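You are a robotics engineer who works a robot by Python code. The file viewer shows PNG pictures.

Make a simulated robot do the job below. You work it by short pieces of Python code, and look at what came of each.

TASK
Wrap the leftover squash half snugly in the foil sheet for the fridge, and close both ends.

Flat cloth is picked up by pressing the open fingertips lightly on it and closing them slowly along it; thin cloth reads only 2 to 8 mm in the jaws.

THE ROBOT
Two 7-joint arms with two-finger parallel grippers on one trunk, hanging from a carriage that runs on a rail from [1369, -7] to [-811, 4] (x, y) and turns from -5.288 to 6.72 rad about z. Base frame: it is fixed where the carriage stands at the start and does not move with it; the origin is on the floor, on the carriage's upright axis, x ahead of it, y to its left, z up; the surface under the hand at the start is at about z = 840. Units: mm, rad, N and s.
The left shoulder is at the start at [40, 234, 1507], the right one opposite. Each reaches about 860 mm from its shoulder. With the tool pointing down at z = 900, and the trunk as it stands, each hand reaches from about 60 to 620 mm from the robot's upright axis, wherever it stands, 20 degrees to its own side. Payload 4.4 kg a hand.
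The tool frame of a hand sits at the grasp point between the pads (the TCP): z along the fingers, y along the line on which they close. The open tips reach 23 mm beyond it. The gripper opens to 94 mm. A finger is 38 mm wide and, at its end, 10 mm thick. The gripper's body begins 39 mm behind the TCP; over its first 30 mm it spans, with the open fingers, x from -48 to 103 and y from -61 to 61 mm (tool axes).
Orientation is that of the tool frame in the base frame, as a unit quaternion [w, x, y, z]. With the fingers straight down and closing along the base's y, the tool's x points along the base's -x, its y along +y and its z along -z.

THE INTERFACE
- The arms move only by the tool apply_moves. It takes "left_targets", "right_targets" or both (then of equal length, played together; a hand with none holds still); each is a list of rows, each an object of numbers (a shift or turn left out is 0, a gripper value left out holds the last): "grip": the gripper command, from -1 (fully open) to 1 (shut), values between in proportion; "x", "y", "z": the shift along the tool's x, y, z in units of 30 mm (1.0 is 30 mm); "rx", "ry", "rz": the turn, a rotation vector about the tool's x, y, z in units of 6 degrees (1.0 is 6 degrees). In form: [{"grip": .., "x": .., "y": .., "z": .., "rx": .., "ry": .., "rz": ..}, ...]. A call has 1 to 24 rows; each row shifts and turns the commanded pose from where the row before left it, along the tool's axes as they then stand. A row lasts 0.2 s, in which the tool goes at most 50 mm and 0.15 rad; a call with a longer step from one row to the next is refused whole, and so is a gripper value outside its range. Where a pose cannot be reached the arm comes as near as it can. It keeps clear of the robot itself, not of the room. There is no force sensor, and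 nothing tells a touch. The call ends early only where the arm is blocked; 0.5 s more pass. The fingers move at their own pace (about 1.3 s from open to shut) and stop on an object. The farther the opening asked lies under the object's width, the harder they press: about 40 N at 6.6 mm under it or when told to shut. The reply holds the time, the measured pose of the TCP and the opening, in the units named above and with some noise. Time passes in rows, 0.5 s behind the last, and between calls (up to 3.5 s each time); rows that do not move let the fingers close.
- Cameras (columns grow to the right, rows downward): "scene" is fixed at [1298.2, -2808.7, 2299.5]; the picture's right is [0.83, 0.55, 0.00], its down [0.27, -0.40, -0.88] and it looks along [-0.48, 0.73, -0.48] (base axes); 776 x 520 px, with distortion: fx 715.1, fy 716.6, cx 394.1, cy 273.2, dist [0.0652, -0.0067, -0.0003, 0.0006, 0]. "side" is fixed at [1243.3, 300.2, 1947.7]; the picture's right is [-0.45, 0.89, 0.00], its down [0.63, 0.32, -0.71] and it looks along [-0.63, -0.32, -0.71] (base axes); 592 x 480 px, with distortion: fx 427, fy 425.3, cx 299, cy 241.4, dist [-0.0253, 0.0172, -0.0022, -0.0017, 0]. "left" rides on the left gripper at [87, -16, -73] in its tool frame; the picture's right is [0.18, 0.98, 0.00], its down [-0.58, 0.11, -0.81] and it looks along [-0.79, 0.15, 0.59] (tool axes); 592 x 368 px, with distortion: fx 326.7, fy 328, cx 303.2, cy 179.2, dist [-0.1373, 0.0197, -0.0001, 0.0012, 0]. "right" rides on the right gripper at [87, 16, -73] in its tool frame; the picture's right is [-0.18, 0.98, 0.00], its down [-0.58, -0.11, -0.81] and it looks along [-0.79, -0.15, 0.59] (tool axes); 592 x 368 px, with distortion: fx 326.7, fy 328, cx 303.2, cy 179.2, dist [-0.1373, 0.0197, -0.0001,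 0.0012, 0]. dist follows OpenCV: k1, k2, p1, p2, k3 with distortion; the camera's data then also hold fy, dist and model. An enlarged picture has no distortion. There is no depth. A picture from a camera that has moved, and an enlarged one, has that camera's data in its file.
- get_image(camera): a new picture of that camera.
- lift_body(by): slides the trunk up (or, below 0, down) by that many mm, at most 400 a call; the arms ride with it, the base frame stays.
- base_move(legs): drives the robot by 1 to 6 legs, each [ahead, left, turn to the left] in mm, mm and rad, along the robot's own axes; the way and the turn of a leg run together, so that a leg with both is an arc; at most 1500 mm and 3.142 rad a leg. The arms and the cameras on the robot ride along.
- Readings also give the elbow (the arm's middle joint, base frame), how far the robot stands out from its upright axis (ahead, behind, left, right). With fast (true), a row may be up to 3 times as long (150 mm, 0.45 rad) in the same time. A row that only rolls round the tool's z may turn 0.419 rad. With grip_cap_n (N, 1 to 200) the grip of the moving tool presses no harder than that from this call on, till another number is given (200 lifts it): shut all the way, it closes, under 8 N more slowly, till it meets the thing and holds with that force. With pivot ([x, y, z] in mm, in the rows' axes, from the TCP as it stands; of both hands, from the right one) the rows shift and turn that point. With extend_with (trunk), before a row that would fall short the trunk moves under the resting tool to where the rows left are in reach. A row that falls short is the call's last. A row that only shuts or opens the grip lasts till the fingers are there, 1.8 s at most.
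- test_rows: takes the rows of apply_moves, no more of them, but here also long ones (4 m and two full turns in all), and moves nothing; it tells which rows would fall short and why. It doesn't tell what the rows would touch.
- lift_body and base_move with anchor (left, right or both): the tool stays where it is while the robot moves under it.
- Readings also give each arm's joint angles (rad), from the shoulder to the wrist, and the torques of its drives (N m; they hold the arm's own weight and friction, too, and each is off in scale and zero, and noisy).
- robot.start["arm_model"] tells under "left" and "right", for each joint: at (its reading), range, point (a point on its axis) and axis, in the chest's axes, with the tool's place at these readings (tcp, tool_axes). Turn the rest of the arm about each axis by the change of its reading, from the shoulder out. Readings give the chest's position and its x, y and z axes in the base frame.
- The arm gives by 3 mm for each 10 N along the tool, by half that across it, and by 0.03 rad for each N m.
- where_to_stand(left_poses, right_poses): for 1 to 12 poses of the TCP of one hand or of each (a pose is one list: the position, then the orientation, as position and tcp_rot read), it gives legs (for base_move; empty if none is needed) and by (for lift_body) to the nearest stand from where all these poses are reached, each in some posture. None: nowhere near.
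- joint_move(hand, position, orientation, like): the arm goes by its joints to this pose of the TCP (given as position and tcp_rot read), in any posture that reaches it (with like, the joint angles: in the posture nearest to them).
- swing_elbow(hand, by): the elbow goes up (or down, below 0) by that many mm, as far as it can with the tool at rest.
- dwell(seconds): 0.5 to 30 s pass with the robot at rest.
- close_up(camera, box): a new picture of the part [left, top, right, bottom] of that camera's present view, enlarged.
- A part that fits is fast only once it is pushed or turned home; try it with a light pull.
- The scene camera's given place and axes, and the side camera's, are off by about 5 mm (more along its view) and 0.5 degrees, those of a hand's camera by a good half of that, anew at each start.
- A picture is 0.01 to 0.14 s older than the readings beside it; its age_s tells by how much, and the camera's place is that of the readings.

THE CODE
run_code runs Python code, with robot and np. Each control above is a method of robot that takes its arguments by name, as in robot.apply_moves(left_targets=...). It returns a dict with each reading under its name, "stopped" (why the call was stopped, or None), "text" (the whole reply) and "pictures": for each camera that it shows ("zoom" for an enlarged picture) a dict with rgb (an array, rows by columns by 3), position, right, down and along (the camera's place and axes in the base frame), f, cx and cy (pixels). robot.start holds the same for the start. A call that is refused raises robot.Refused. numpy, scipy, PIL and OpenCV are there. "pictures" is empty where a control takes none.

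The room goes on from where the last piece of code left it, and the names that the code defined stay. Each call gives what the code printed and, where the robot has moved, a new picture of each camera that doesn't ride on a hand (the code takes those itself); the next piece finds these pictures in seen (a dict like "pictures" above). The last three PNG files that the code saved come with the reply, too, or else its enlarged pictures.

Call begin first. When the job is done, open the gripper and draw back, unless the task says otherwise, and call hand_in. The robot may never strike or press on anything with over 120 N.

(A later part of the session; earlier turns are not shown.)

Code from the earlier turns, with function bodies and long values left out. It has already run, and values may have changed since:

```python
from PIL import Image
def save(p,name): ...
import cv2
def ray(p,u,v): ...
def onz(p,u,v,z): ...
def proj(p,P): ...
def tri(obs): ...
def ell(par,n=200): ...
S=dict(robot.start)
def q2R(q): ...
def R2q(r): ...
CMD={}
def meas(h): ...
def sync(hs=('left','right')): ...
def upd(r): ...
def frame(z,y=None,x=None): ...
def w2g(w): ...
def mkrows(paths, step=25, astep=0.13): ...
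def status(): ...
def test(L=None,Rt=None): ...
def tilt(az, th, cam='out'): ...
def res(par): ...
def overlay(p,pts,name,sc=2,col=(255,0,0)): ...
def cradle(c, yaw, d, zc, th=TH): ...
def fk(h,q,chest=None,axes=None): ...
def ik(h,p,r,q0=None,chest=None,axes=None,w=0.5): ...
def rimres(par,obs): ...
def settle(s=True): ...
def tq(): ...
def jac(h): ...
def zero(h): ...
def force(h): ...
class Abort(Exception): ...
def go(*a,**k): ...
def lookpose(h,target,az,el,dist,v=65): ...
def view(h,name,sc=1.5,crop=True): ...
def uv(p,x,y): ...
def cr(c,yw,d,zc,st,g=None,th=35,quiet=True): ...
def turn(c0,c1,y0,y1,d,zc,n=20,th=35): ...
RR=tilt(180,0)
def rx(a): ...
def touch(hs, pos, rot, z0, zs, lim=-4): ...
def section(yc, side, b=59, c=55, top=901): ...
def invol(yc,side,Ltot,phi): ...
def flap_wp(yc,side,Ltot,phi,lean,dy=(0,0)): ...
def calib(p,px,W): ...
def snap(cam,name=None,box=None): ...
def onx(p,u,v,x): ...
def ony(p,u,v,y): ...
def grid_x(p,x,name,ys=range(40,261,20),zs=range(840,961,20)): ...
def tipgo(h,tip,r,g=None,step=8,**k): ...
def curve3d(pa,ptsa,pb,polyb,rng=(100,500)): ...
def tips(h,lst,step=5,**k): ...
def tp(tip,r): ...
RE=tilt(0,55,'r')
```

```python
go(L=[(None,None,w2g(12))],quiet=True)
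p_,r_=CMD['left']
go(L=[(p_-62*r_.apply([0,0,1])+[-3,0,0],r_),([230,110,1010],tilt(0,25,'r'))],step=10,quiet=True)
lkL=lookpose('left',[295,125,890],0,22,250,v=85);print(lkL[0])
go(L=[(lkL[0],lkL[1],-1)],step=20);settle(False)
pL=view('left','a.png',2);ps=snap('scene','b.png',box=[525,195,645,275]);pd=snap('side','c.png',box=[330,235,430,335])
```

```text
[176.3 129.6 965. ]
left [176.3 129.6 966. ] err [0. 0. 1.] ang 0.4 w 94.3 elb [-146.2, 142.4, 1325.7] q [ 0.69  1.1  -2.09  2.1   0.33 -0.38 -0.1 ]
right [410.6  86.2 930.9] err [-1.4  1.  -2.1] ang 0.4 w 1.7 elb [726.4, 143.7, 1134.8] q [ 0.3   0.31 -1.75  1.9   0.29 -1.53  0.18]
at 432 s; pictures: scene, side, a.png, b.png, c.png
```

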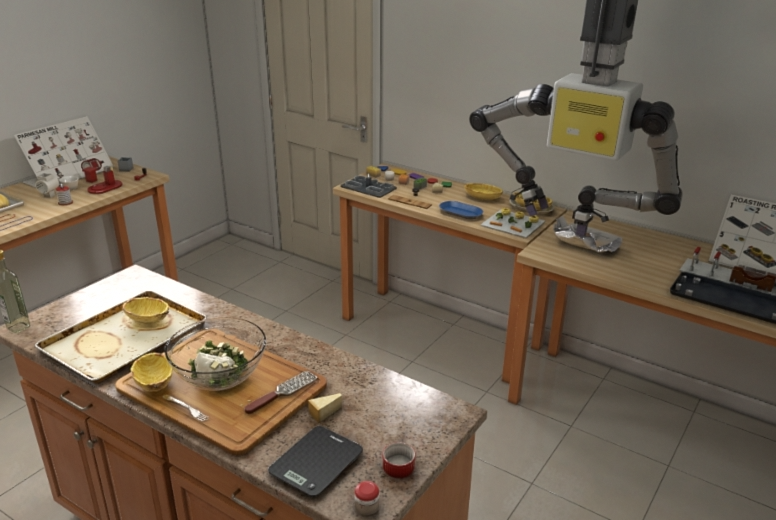

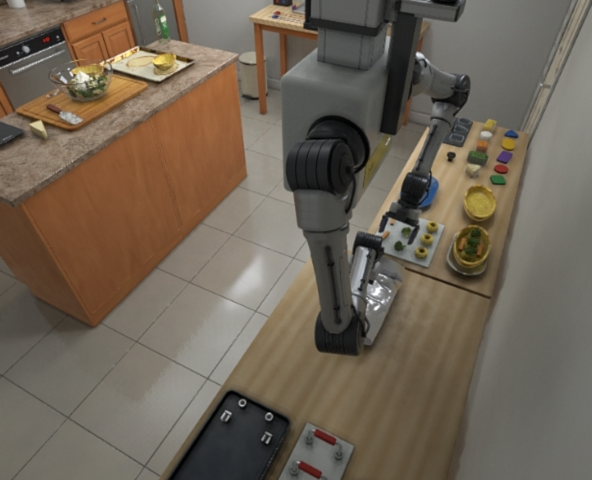

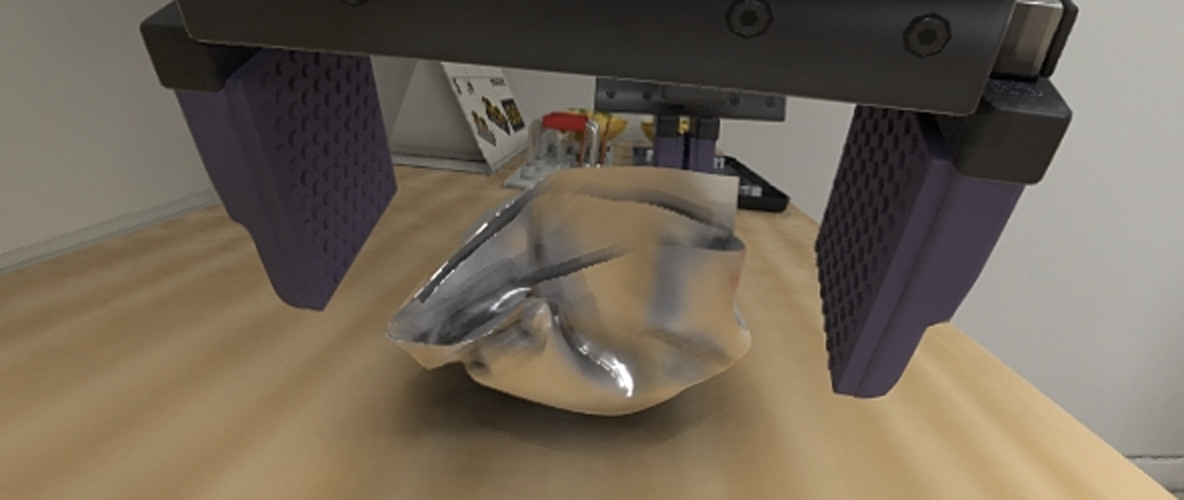

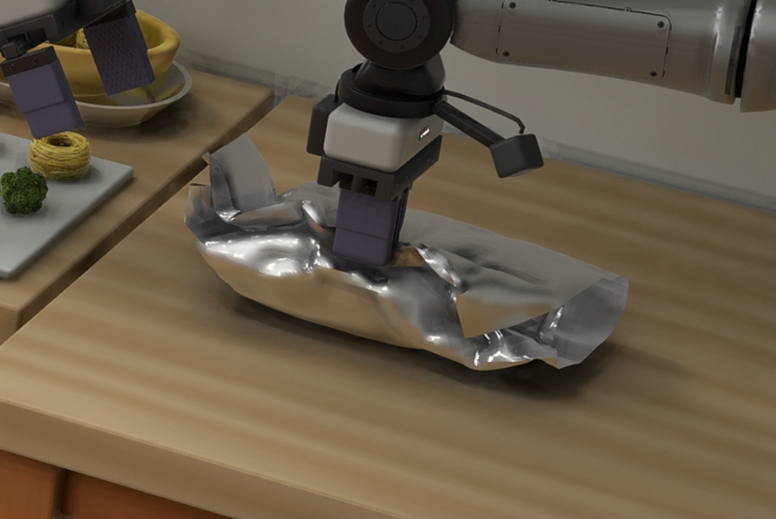

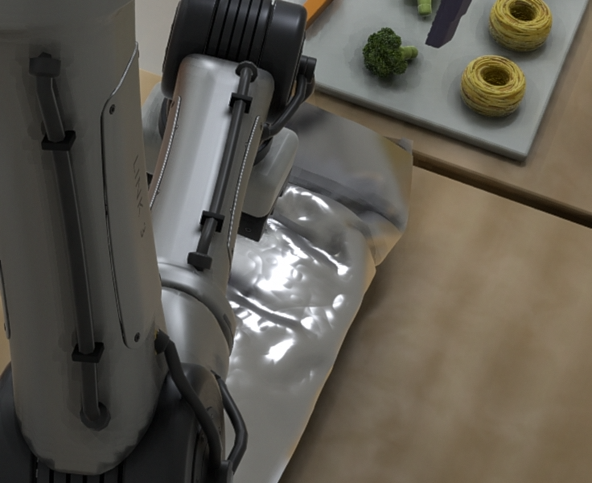

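```python
print('far corner',tri([(pL,*uv(pL,390,335)),(pd,413,141)]))
print('top near',tri([(pL,*uv(pL,738,177)),(ps,204,155)]),'top far',tri([(pL,*uv(pL,560,168)),(ps,245,133)]),'near ear',tri([(pL,*uv(pL,743,245)),(ps,188,185)]))
pL3=pL
lk=lookpose('left',[310,150,895],-50,35,240,v=80);print(lk[0])
go(L=[lk],step=20,quiet=True);settle(False)
pL=view('left','a.png',2)
```

```text
far corner (array([246.3, 185.1, 897.5]), [1.1, 1.1])
top near (array([289.5,  78.1, 952.8]), [2.3, 2.3]) top far (array([295.6, 140.8, 948.4]), [1.8, 1.8]) near ear (array([282.3,  74.6, 929.9]), [1.6, 1.6])
[255.3 221.5 990.6]
at 434 s; pictures: scene, side, a.png
```

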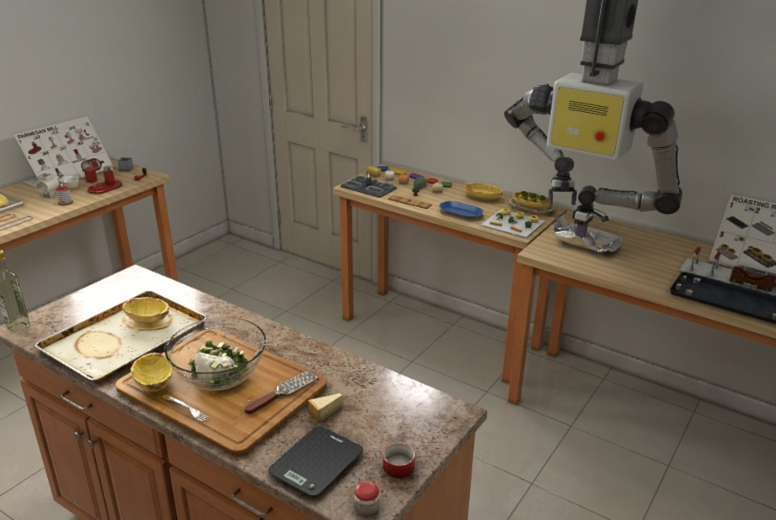

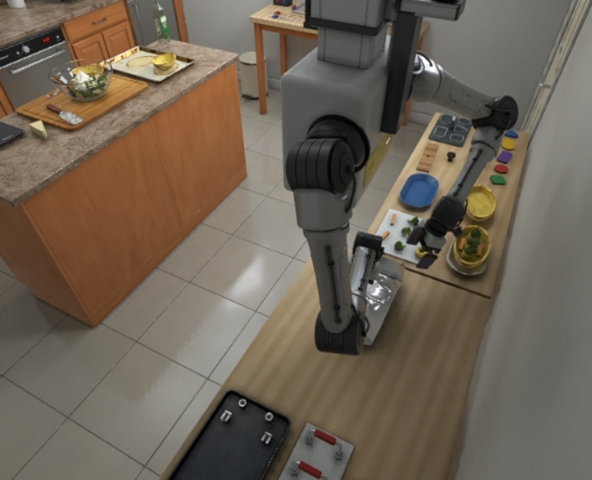

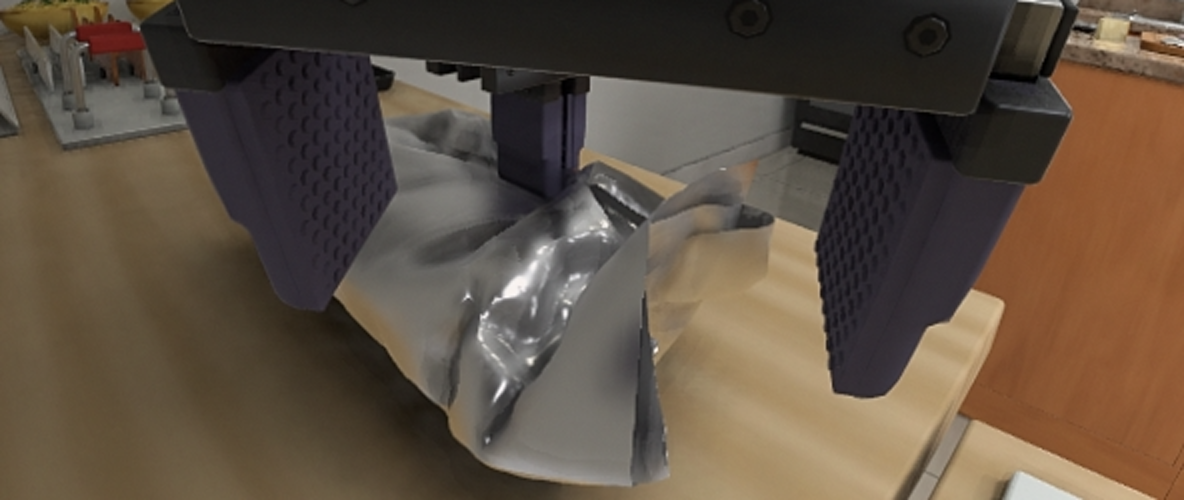

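```python
go(L=[([200,180,975],tilt(0,40,'r'),w2g(72)),([205,174,915],RE)],step=15,quiet=True);settle(False)
go(L=[([240,174,904],RE),([276,172,904],RE)],step=6,quiet=True)
pL=snap('left','a.png')
go(L=[([281,171,904],RE,w2g(4),10),(None,None,None,1)],quiet=True)
go(L=[(None,None,1)],quiet=True);print(S['left_grip_width'],force('right'))
pL=snap('left','c.png');pd=snap('side','b.png',box=[330,225,440,335])
```

```text
2.1 [-2.2 -0.6 -3.8]
at 449 s; pictures: scene, side, a.png, c.png, b.png
```

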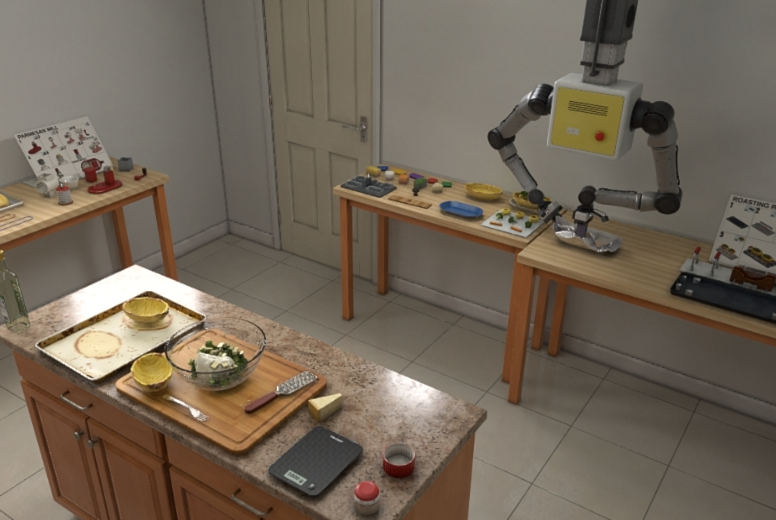

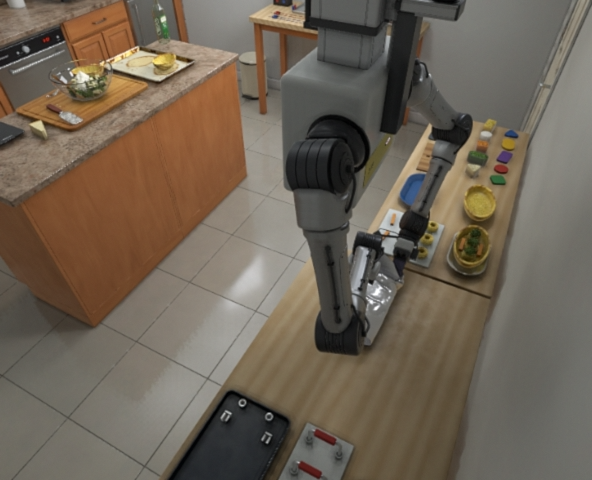

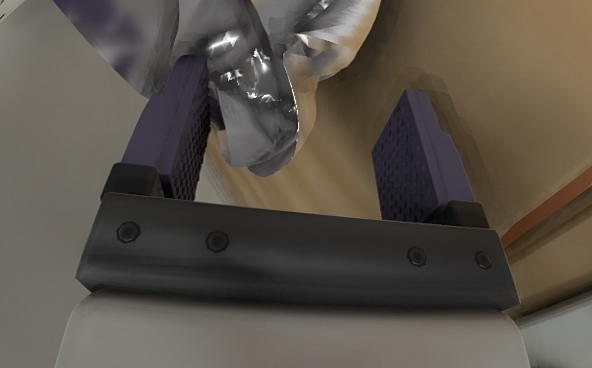

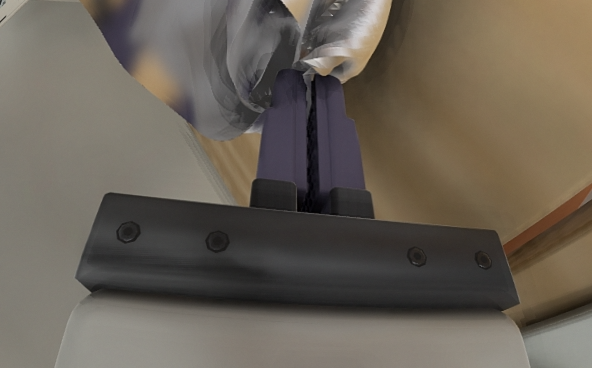

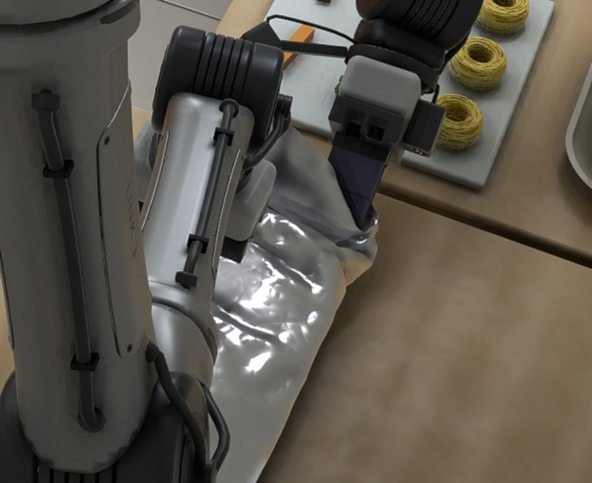

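```python
zero('left')
for tip,th,az in (([308,170,896],40,0),([318,167,901],24,-5),([327,164,905],8,-12)):
    tipgo('left',tip,tilt(az,th,'r'),step=3,astep=.05,quiet=True);print(th,force('left'),force('right'))
ps=snap('scene','b.png',box=[520,190,640,270])
go(L=[(None,None,w2g(12))],quiet=True)
p_,r_=CMD['left']
go(L=[(p_-62*r_.apply([0,0,1])+[-3,0,0],r_),([240,150,1020],tilt(0,25,'r'))],step=10,quiet=True)
lkL=lookpose('left',[305,125,895],0,22,250,v=85)
go(L=[(lkL[0],lkL[1],-1)],step=20,quiet=True);settle(False)
pL=view('left','a.png',2);ps=snap('scene','b.png',box=[525,195,645,275]);pd=snap('side','c.png',box=[330,235,430,335])
```

```text
40 [-2.  -4.1  4.3] [-2.4 -0.5 -3.8]
24 [ 1.5 -3.5  2.8] [-2.6 -0.  -3.9]
8 [ 5.5 -3.4  0.9] [-2.3  0.1 -3. ]
at 463 s; pictures: scene, side, a.png, b.png, c.png
```

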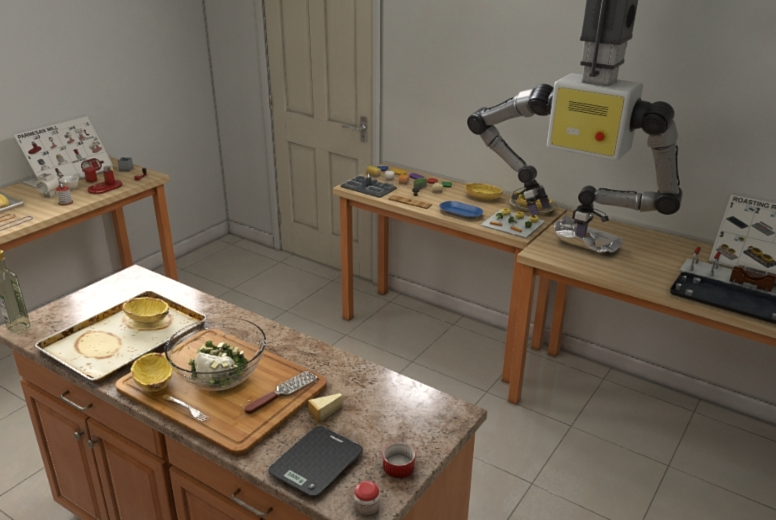

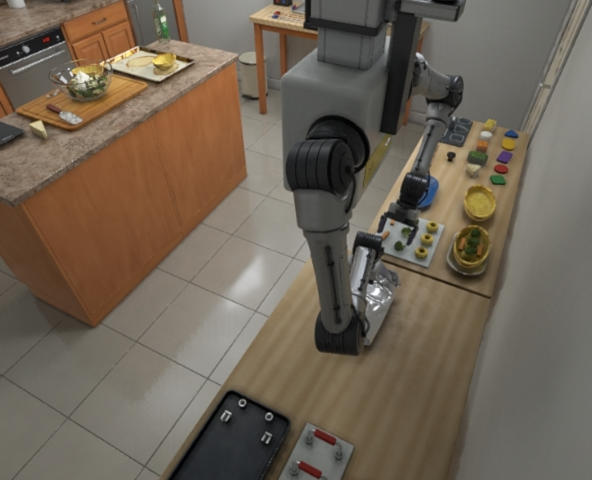

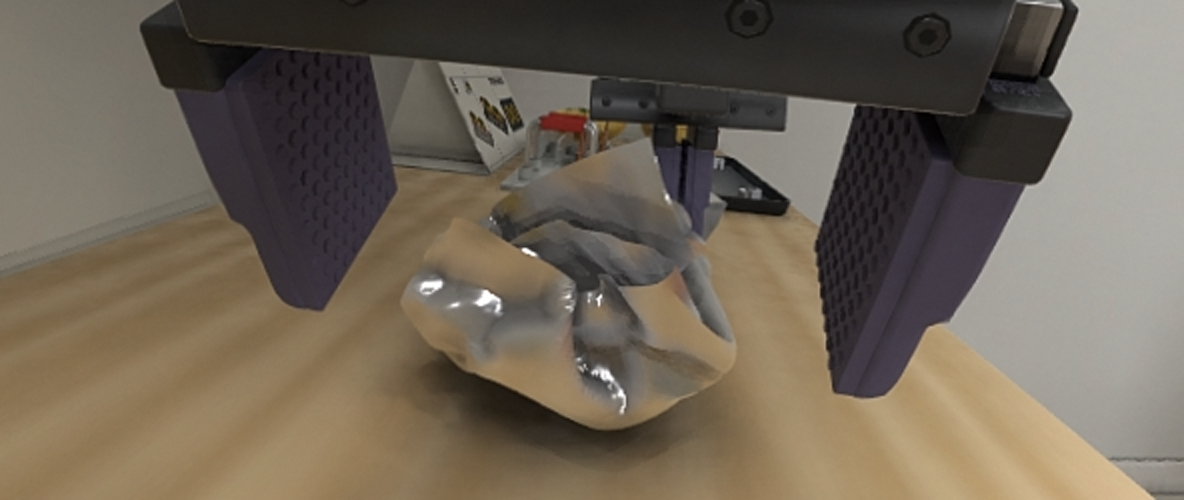

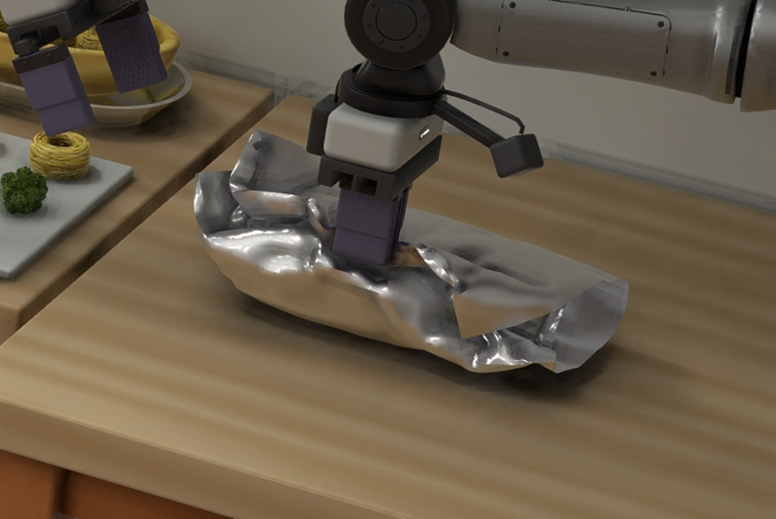

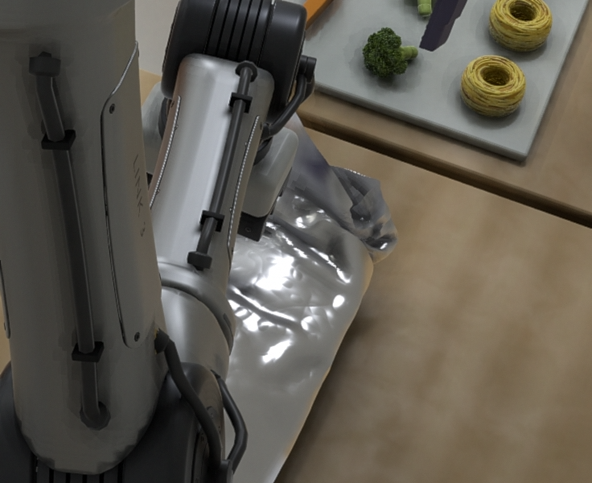

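```python
RP=tilt(0,45,'r')
go(L=[([205,122,950],RP,1)],step=15,quiet=True)
tips('left',[([255,122,885],RP)],step=10,quiet=True);settle(False);zero('left')
for tip in ([280,122,886],[300,122,893],[314,122,902],[328,122,911],[345,122,916],[362,122,919]):
    tipgo('left',tip,RP,step=4,quiet=True);f=force('left');print(tip,f,force('right'))
    if tip[0]==314: pL=snap('left','a.png')
    if np.linalg.norm(f)>12: break
pL=snap('left','c.png');ps=snap('scene','b.png',box=[525,195,645,275])
```

```text
[280, 122, 886] [ 2.6  0.2 -2.1] [-1.1 -0.2 -2.4]
[300, 122, 893] [ 4.1 -0.4 -1.3] [-1.3 -0.5 -2.6]
[314, 122, 902] [ 5.7  0.1 -2.5] [-1.2 -0.2 -3.3]
[328, 122, 911] [ 6.4 -0.4 -1.2] [-2.2  0.  -3. ]
[345, 122, 916] [ 7.4 -0.9 -1.8] [-2.2 -1.1 -3.2]
[362, 122, 919] [10.1 -0.3 -2.8] [-2.7  0.  -5. ]
at 477 s; pictures: scene, side, a.png, c.png, b.png
```

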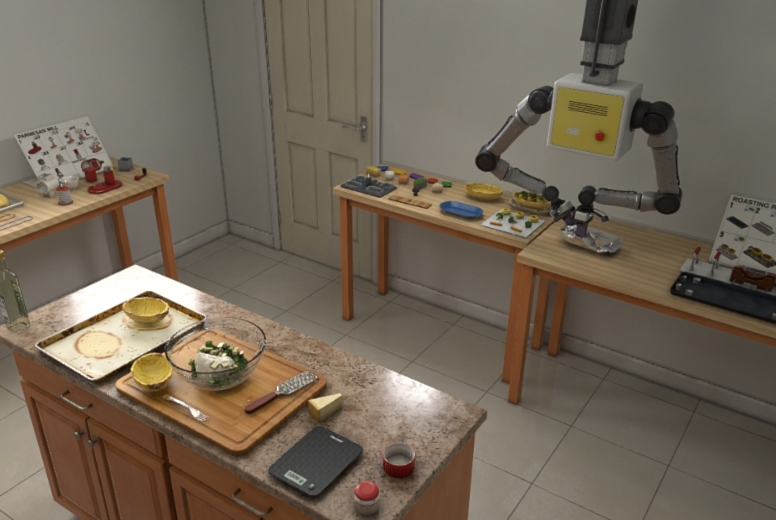

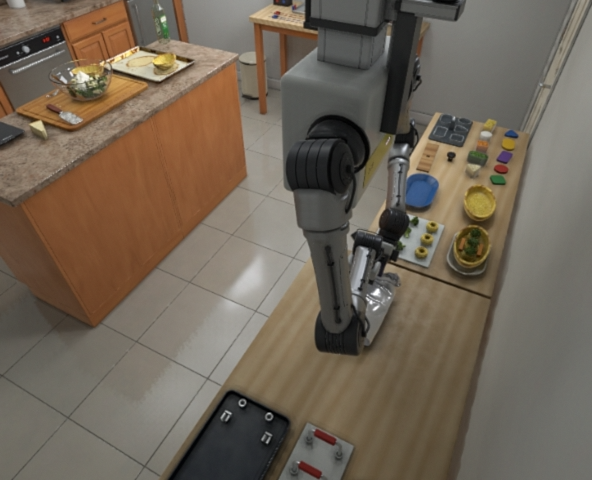

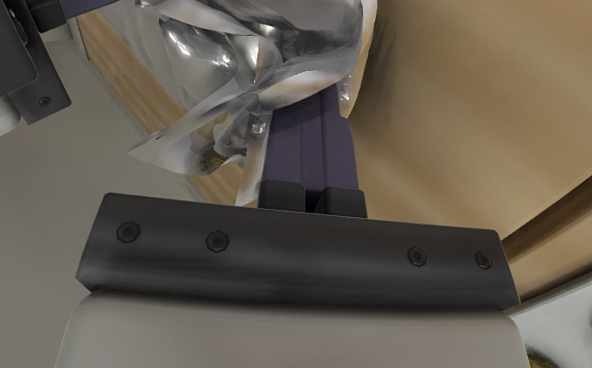

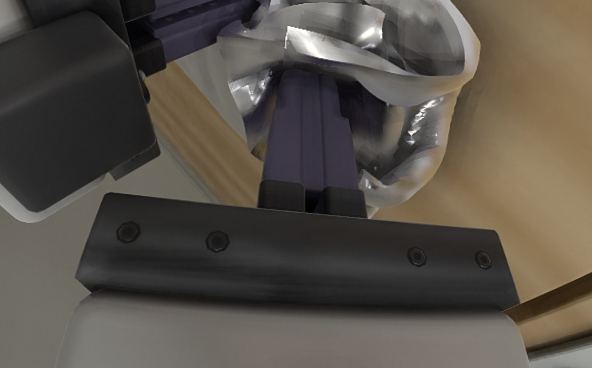

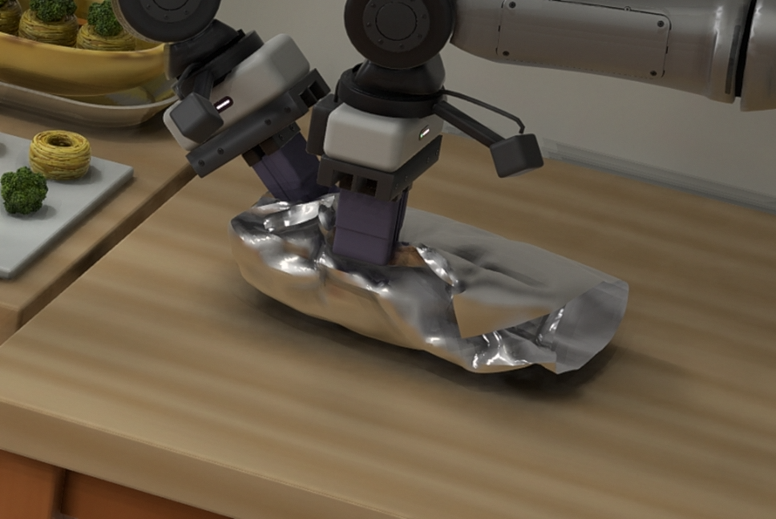

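```python
def press(h,tip,r,d,maxd,lim,st=2):
    tip=np.array(tip,float);d=np.array(d,float);d/=np.linalg.norm(d)
    tipgo(h,tip,r,step=6,quiet=True);zero(h);s=0
    while s<maxd:
        s+=st;tipgo(h,tip+s*d,r,step=3,quiet=True);f=force(h)@d
        if f>lim: break
    print(h,'pressed to',(tip+s*d).round(1),'f',round(f,1));return tip+s*d
press('left',[362,122,919],RP,[0,0,-1],12,6)
pL=snap('left','c.png')
tips('left',[([355,122,945],RP),([300,122,990],RP)],step=10,quiet=True)
lkL=lookpose('left',[330,125,895],0,30,240,v=85)
go(L=[(lkL[0],lkL[1],-1)],step=20,quiet=True);settle(False)
pL=view('left','a.png',2);ps=snap('scene','b.png',box=[525,195,645,275])
```

```text
left pressed to [362. 122. 911.] f 7.7
at 486 s; pictures: scene, side, c.png, a.png, b.png
```

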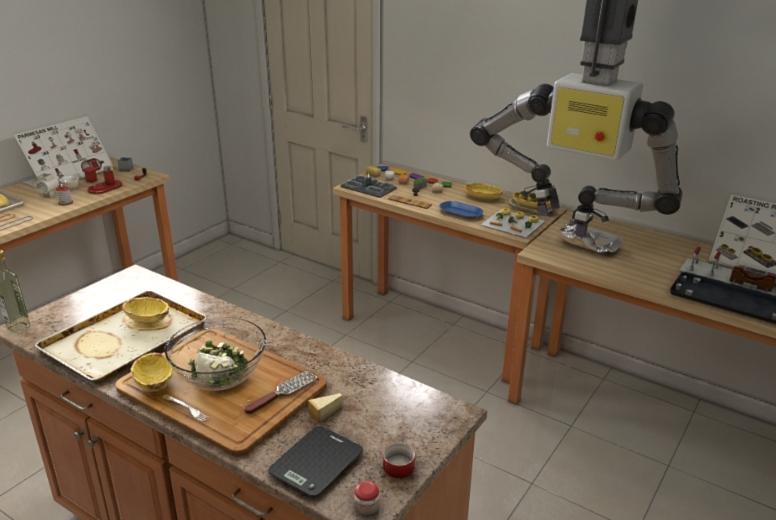

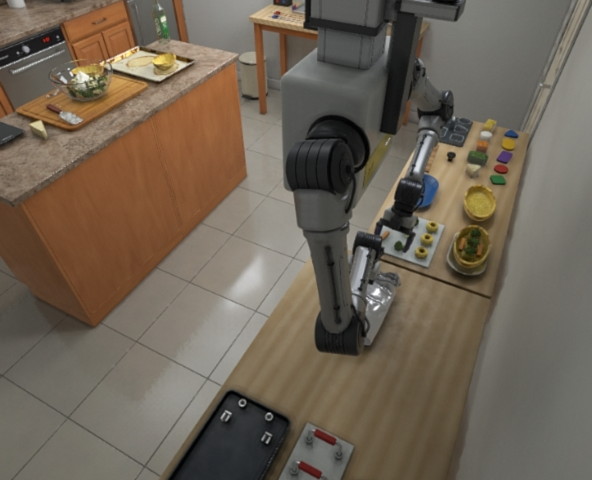

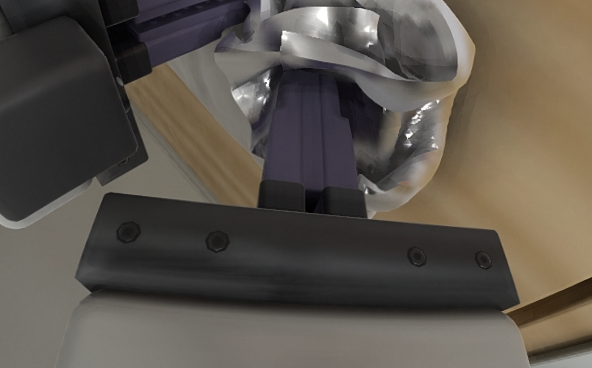

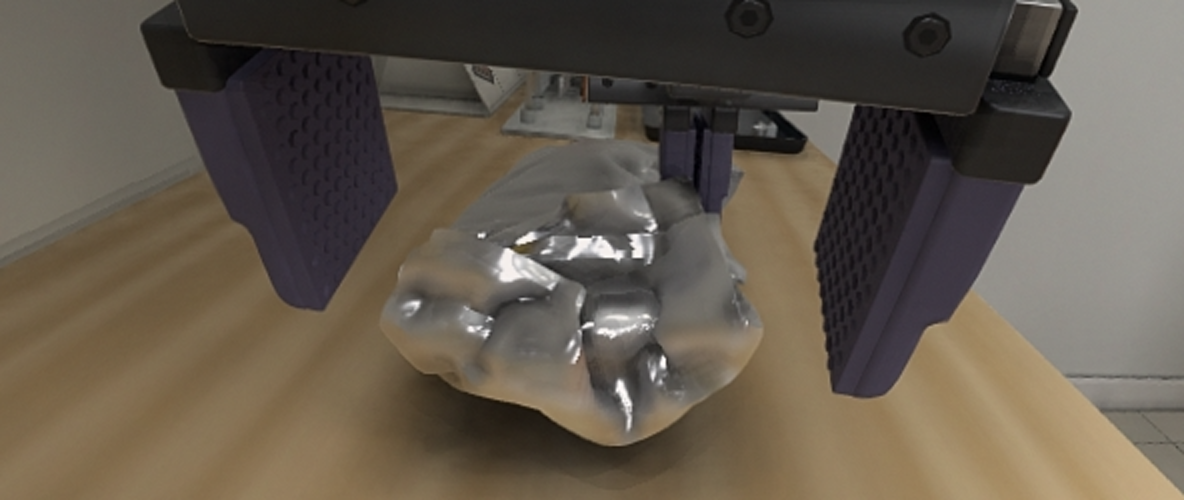

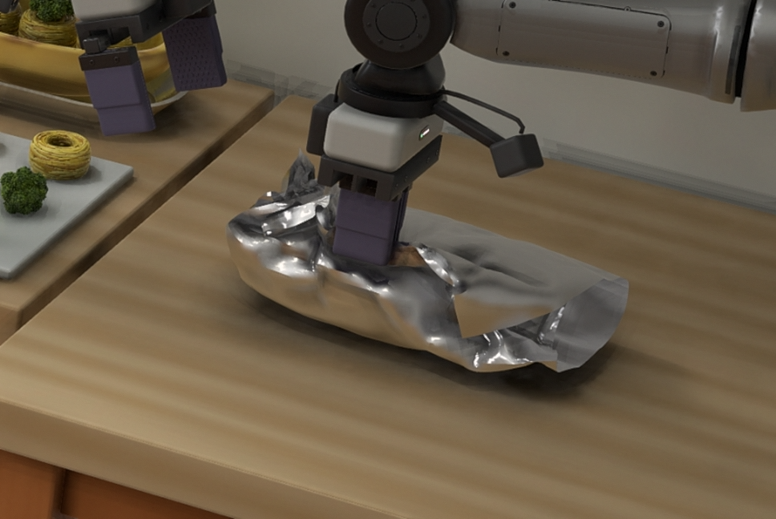

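```python
RPf=tilt(-22,45,'r');RPn=tilt(18,48,'r')
go(L=[([230,190,975],RPf,1)],step=15,quiet=True)
tips('left',[([275,192,893],RPf)],step=10,quiet=True)
tips('left',[([300,181,895],RPf),([322,171,906],RPf),([342,162,915],RPf),([360,155,919],RPf)],step=4,quiet=True)
press('left',[360,155,919],RPf,[0,0,-1],14,5)
tips('left',[([350,158,945],RPf),([280,110,965],RP),([275,65,893],RPn)],step=10,quiet=True)
tips('left',[([300,74,895],RPn),([320,82,905],RPn),([340,90,914],RPn),([353,94,917],RPn)],step=4,quiet=True)
press('left',[353,94,917],RPn,[0,0,-1],14,5)
tips('left',[([345,94,945],RPn),([300,122,990],RP)],step=10,quiet=True)
lkL=lookpose('left',[340,125,895],0,35,230,v=85)
go(L=[(lkL[0],lkL[1],-1)],step=20,quiet=True);settle(False)
pL=view('left','a.png',2);ps=snap('scene','b.png',box=[535,200,635,267])
```

```text
left pressed to [360. 155. 909.] f 6.2
left pressed to [353.  94. 905.] f 7.6
at 520 s; pictures: scene, side, a.png, b.png
```

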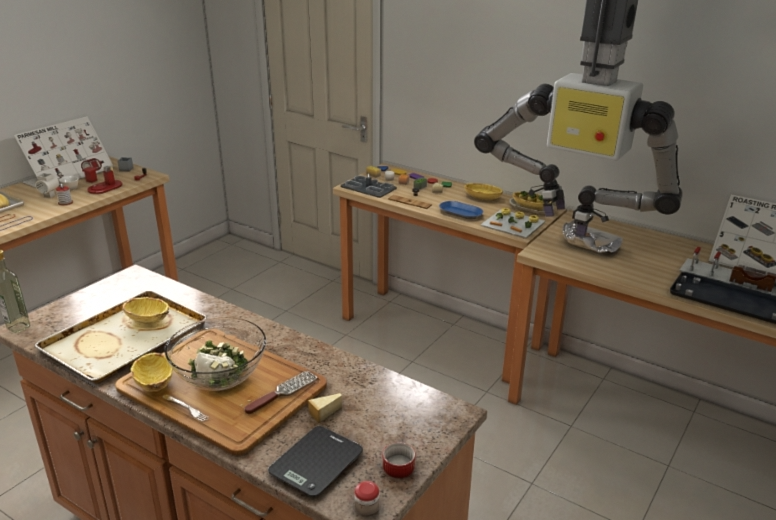

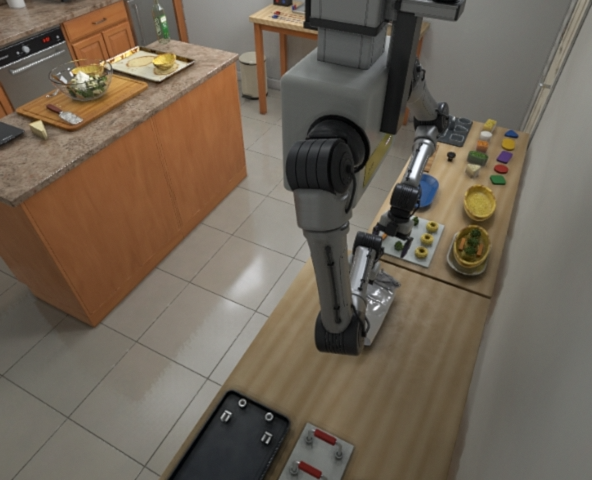

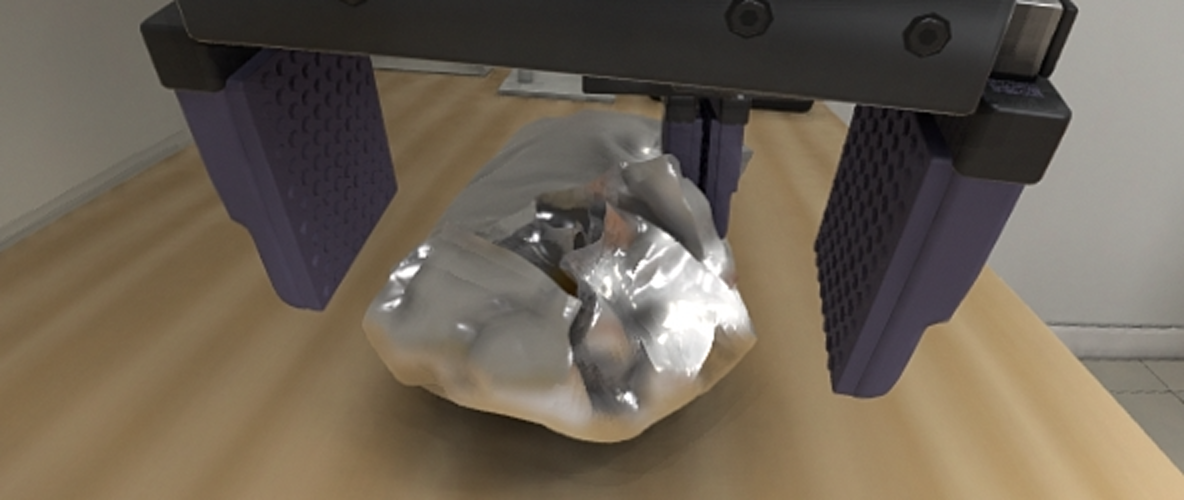

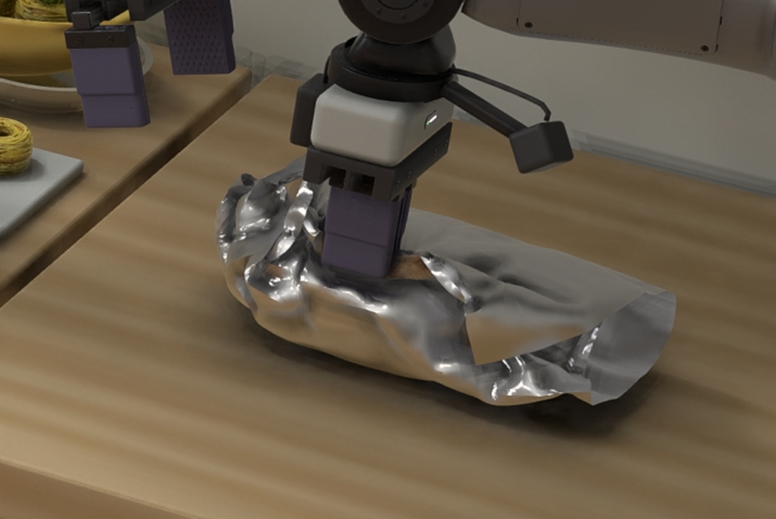

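```python
RH=tilt(0,50,'r')
go(L=[([300,135,985],RH,1)],step=15,quiet=True)
tips('left',[([368,136,945],RH)],step=10,quiet=True);settle(False)
HL=press('left',[370,136,924],RH,[0,0,-1],16,4,st=1.5)
go(Rt=[(None,None,w2g(14))],quiet=True)
p_,r_=CMD['right']
go(Rt=[(p_+[0,0,50],r_),(p_+[80,0,80],RR)],step=10,quiet=True)
lk=lookpose('right',[545,125,875],180,17,235,v=85);print(lk[0])
go(Rt=[(lk[0]+[-20,0,40],lk[1],-1),lk],step=20);settle()
CMD['left']=(tp(HL,RH),RH)
pR=view('right','a.png',2);grid_x(pR,565,'a.png');ps=snap('scene','b.png',box=[545,200,645,267]);print(force('left'))
```

```text
left pressed to [370. 136. 915.] f 5.2
[655.3 124.9 935.4]
left [353.8 136.7 929.8] err [1.4 0.7 0. ] ang 0.1 w 0.0 elb [-44.4, 32.8, 1184.6] q [-0.03  0.71 -1.24  1.88  0.83 -0.43  0.76]
right [654.5 126.8 936.3] err [-0.8  1.9  0.9] ang 0.4 w 93.5 elb [962.3, 142.0, 1315.0] q [ 0.59  1.09 -2.03  1.96  0.49 -0.2  -0.31]
[ 2.   0.6 -4.8]
at 538 s; pictures: scene, side, a.png, g.png, b.png
```

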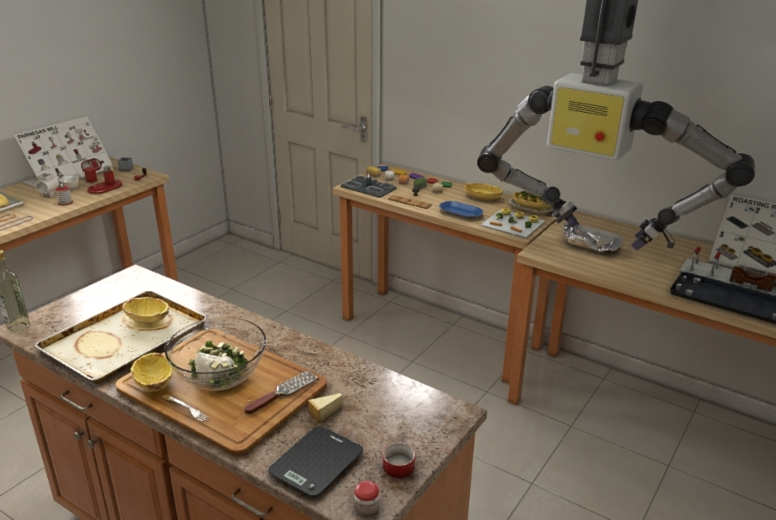

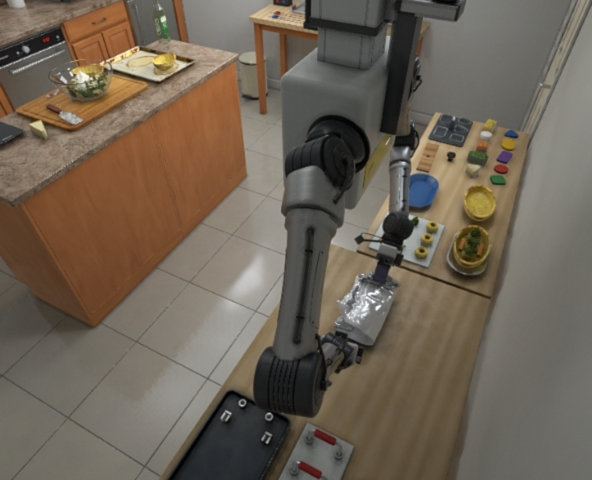

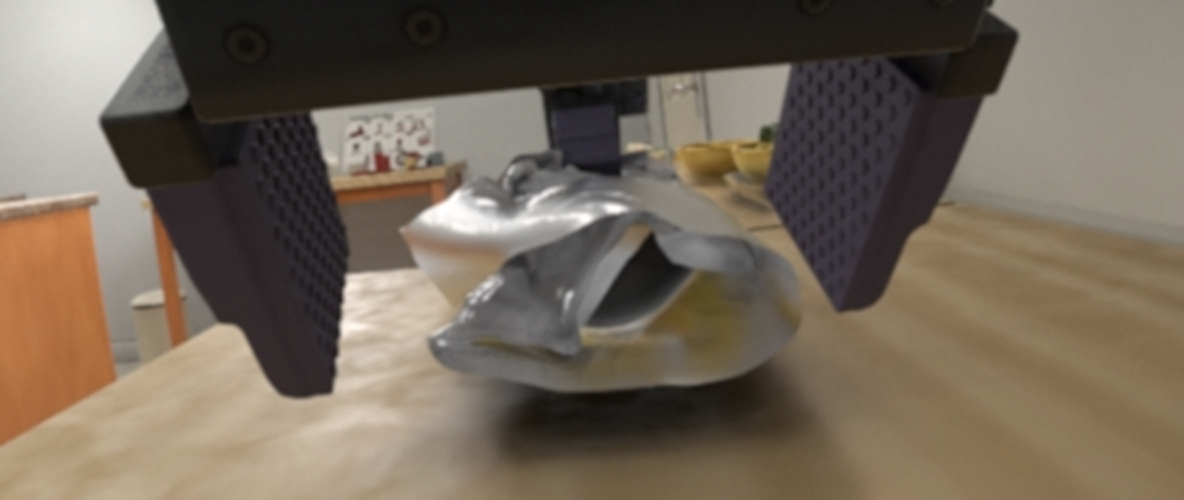

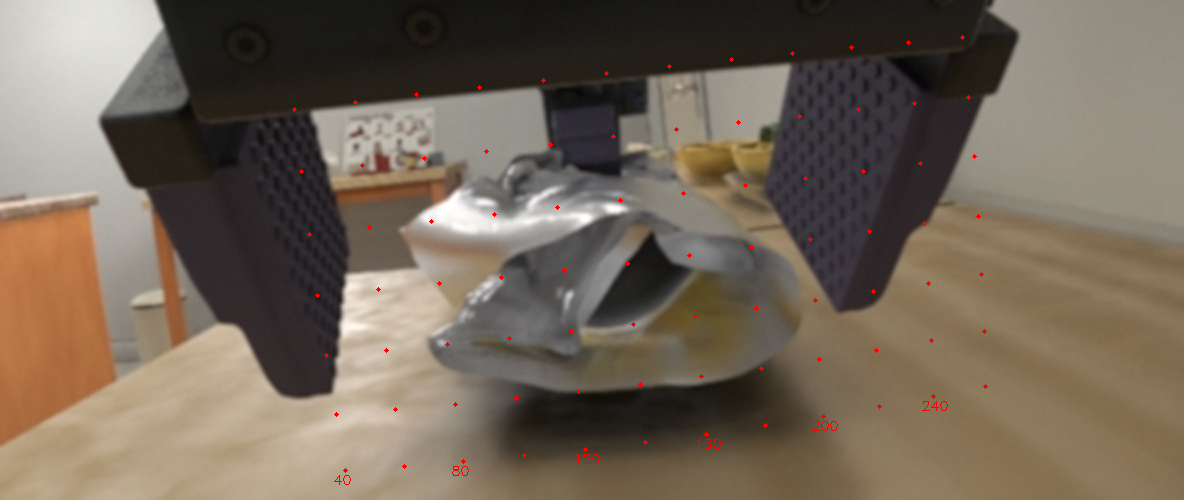

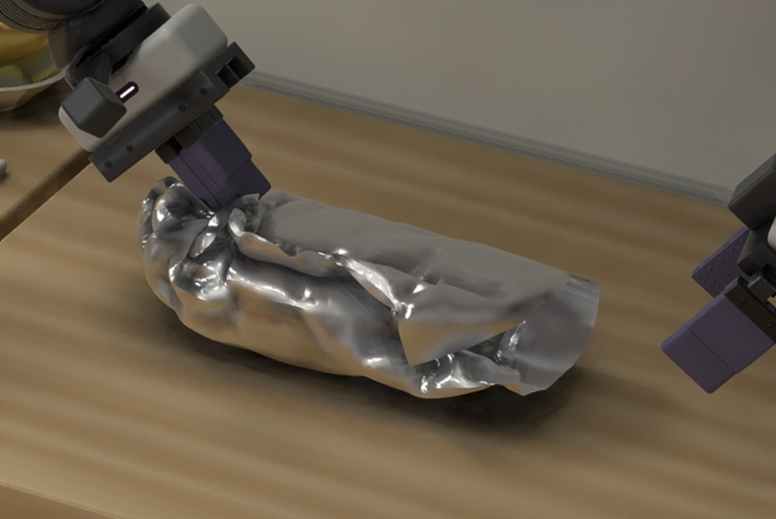

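```python
print('corner',tri([(pR,*uv(pR,452,305)),(ps,408,366)]),'bend',tri([(pR,*uv(pR,402,230)),(ps,397,320)]),'near ear',tri([(pR,*uv(pR,432,345)),(ps,425,397)]),'far top',tri([(pR,*uv(pR,790,265)),(ps,598,286)]))
pR2=pR;ps_=ps
lk=lookpose('right',[510,120,890],165,55,230,v=85);print(lk[0])
go(Rt=[lk],step=20,quiet=True);settle(False)
pR=view('right','a.png',2)
def grid_z(p,zz,name,xs=range(300,601,20),ys=range(40,221,20),out='g.png'):
    im=np.array(Image.open(name));sc=p['_sc']
    for x in xs:
        for y in ys:
            u,v=proj(p,[x,y,zz]);X=(591-u+.5)*sc;Y=(p['_h']-1-v+.5)*sc
            if abs(X)>3000 or abs(Y)>3000: continue
            cv2.circle(im,(int(X),int(Y)),2,(255,0,0),-1)
            if y==ys[0] and x%40==0: cv2.putText(im,'x'+str(x),(int(X)-12,int(Y)+14),0,.45,(255,0,0),1)
            if x in(xs[-3],xs[2]) and y%40==0: cv2.putText(im,'y'+str(y),(int(X)-12,int(Y)+14),0,.45,(0,0,255),1)
    Image.fromarray(im).save(out)
grid_z(pR,890,'a.png')
```

```text
corner (array([497.1,  69.2, 875.6]), [0.2, 0.2]) bend (array([491.7,  51. , 909.7]), [1.1, 1.1]) near ear (array([511.7,  61.9, 863.4]), [0.1, 0.1]) far top (array([563.4, 193.6, 893.9]), [1.8, 1.8])
[ 554.5  104.  1001.3]
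at 540 s; pictures: scene, side, a.png, g.png
```

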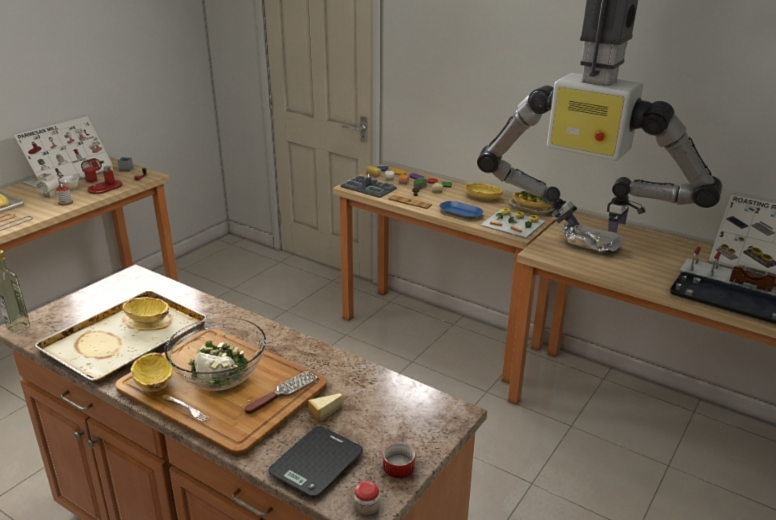

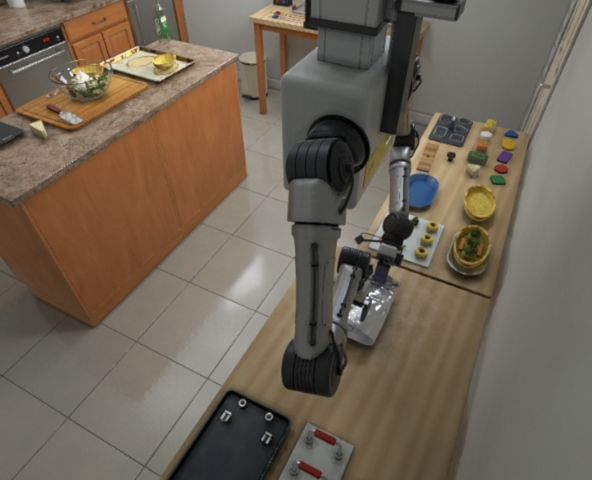

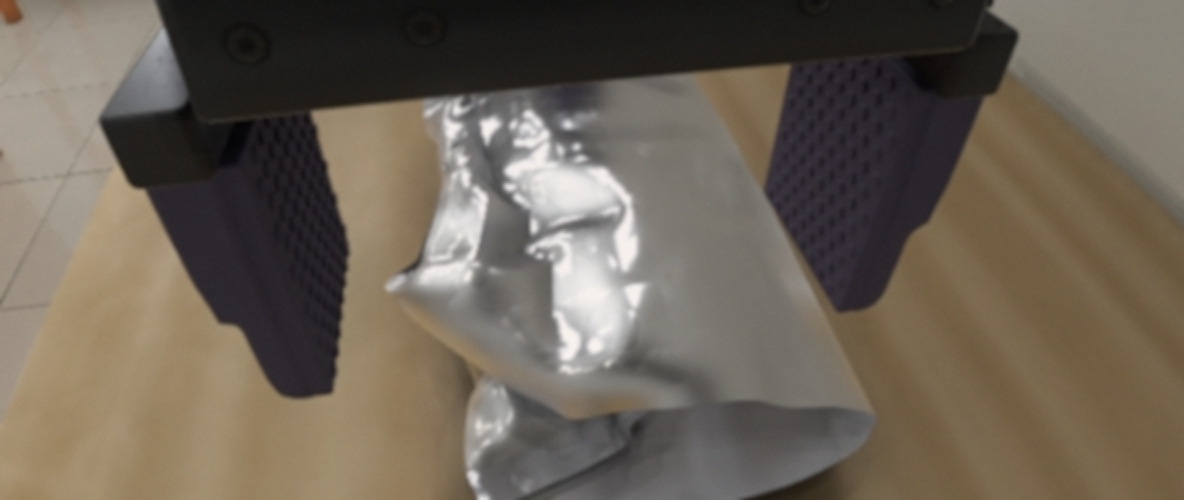

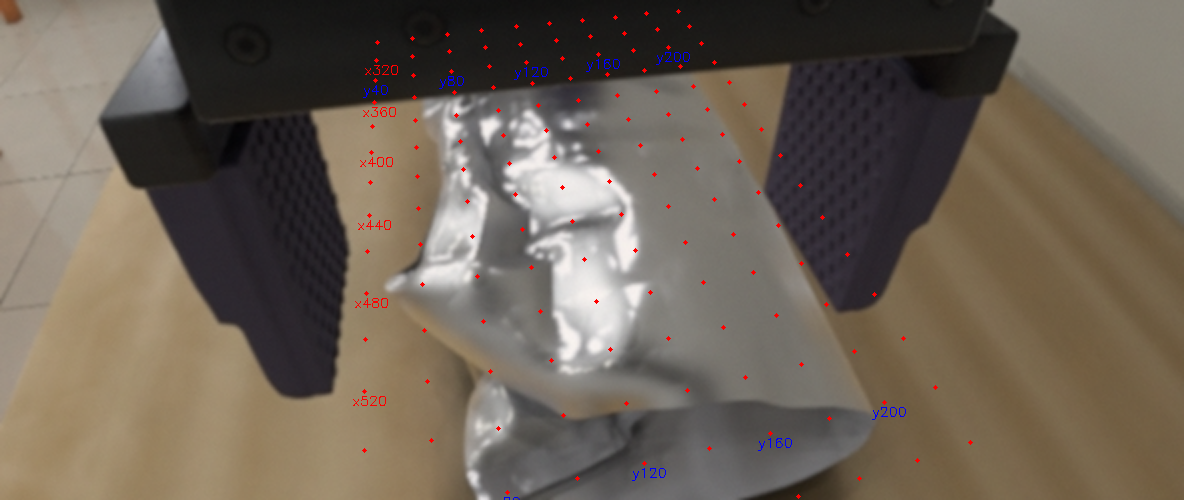

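```python
RF=tilt(180,55,'l')
path=[([630,130,980],tilt(180,35,'l'),w2g(88)),([625,132,915],RF)]
test(Rt=path+[([545,132,900],RF),([505,130,925],tilt(180,10,'l'))])
go(Rt=path,step=15,quiet=True);settle(False);sync(['right'])
go(Rt=[([605,132,900.5],RF),([550,132,900.5],RF)],step=6)
pR=snap('right','a.png');ps=snap('scene','b.png',box=[545,195,655,268])
```

```text
every row is in reach
left [353.7 136.8 929.7] err [ 1.3  0.8 -0.1] ang 0.1 w 0.0 elb [-43.7, 34.0, 1184.8] q [-0.03  0.71 -1.24  1.88  0.83 -0.43  0.76]
right [550.5 134.8 902.8] err [0.5 2.8 2.3] ang 0.2 w 88.7 elb [898.3, 163.8, 1239.5] q [ 0.5   0.82 -2.01  1.74  1.02  0.18  0.87]
at 548 s; pictures: scene, side, a.png, b.png
```

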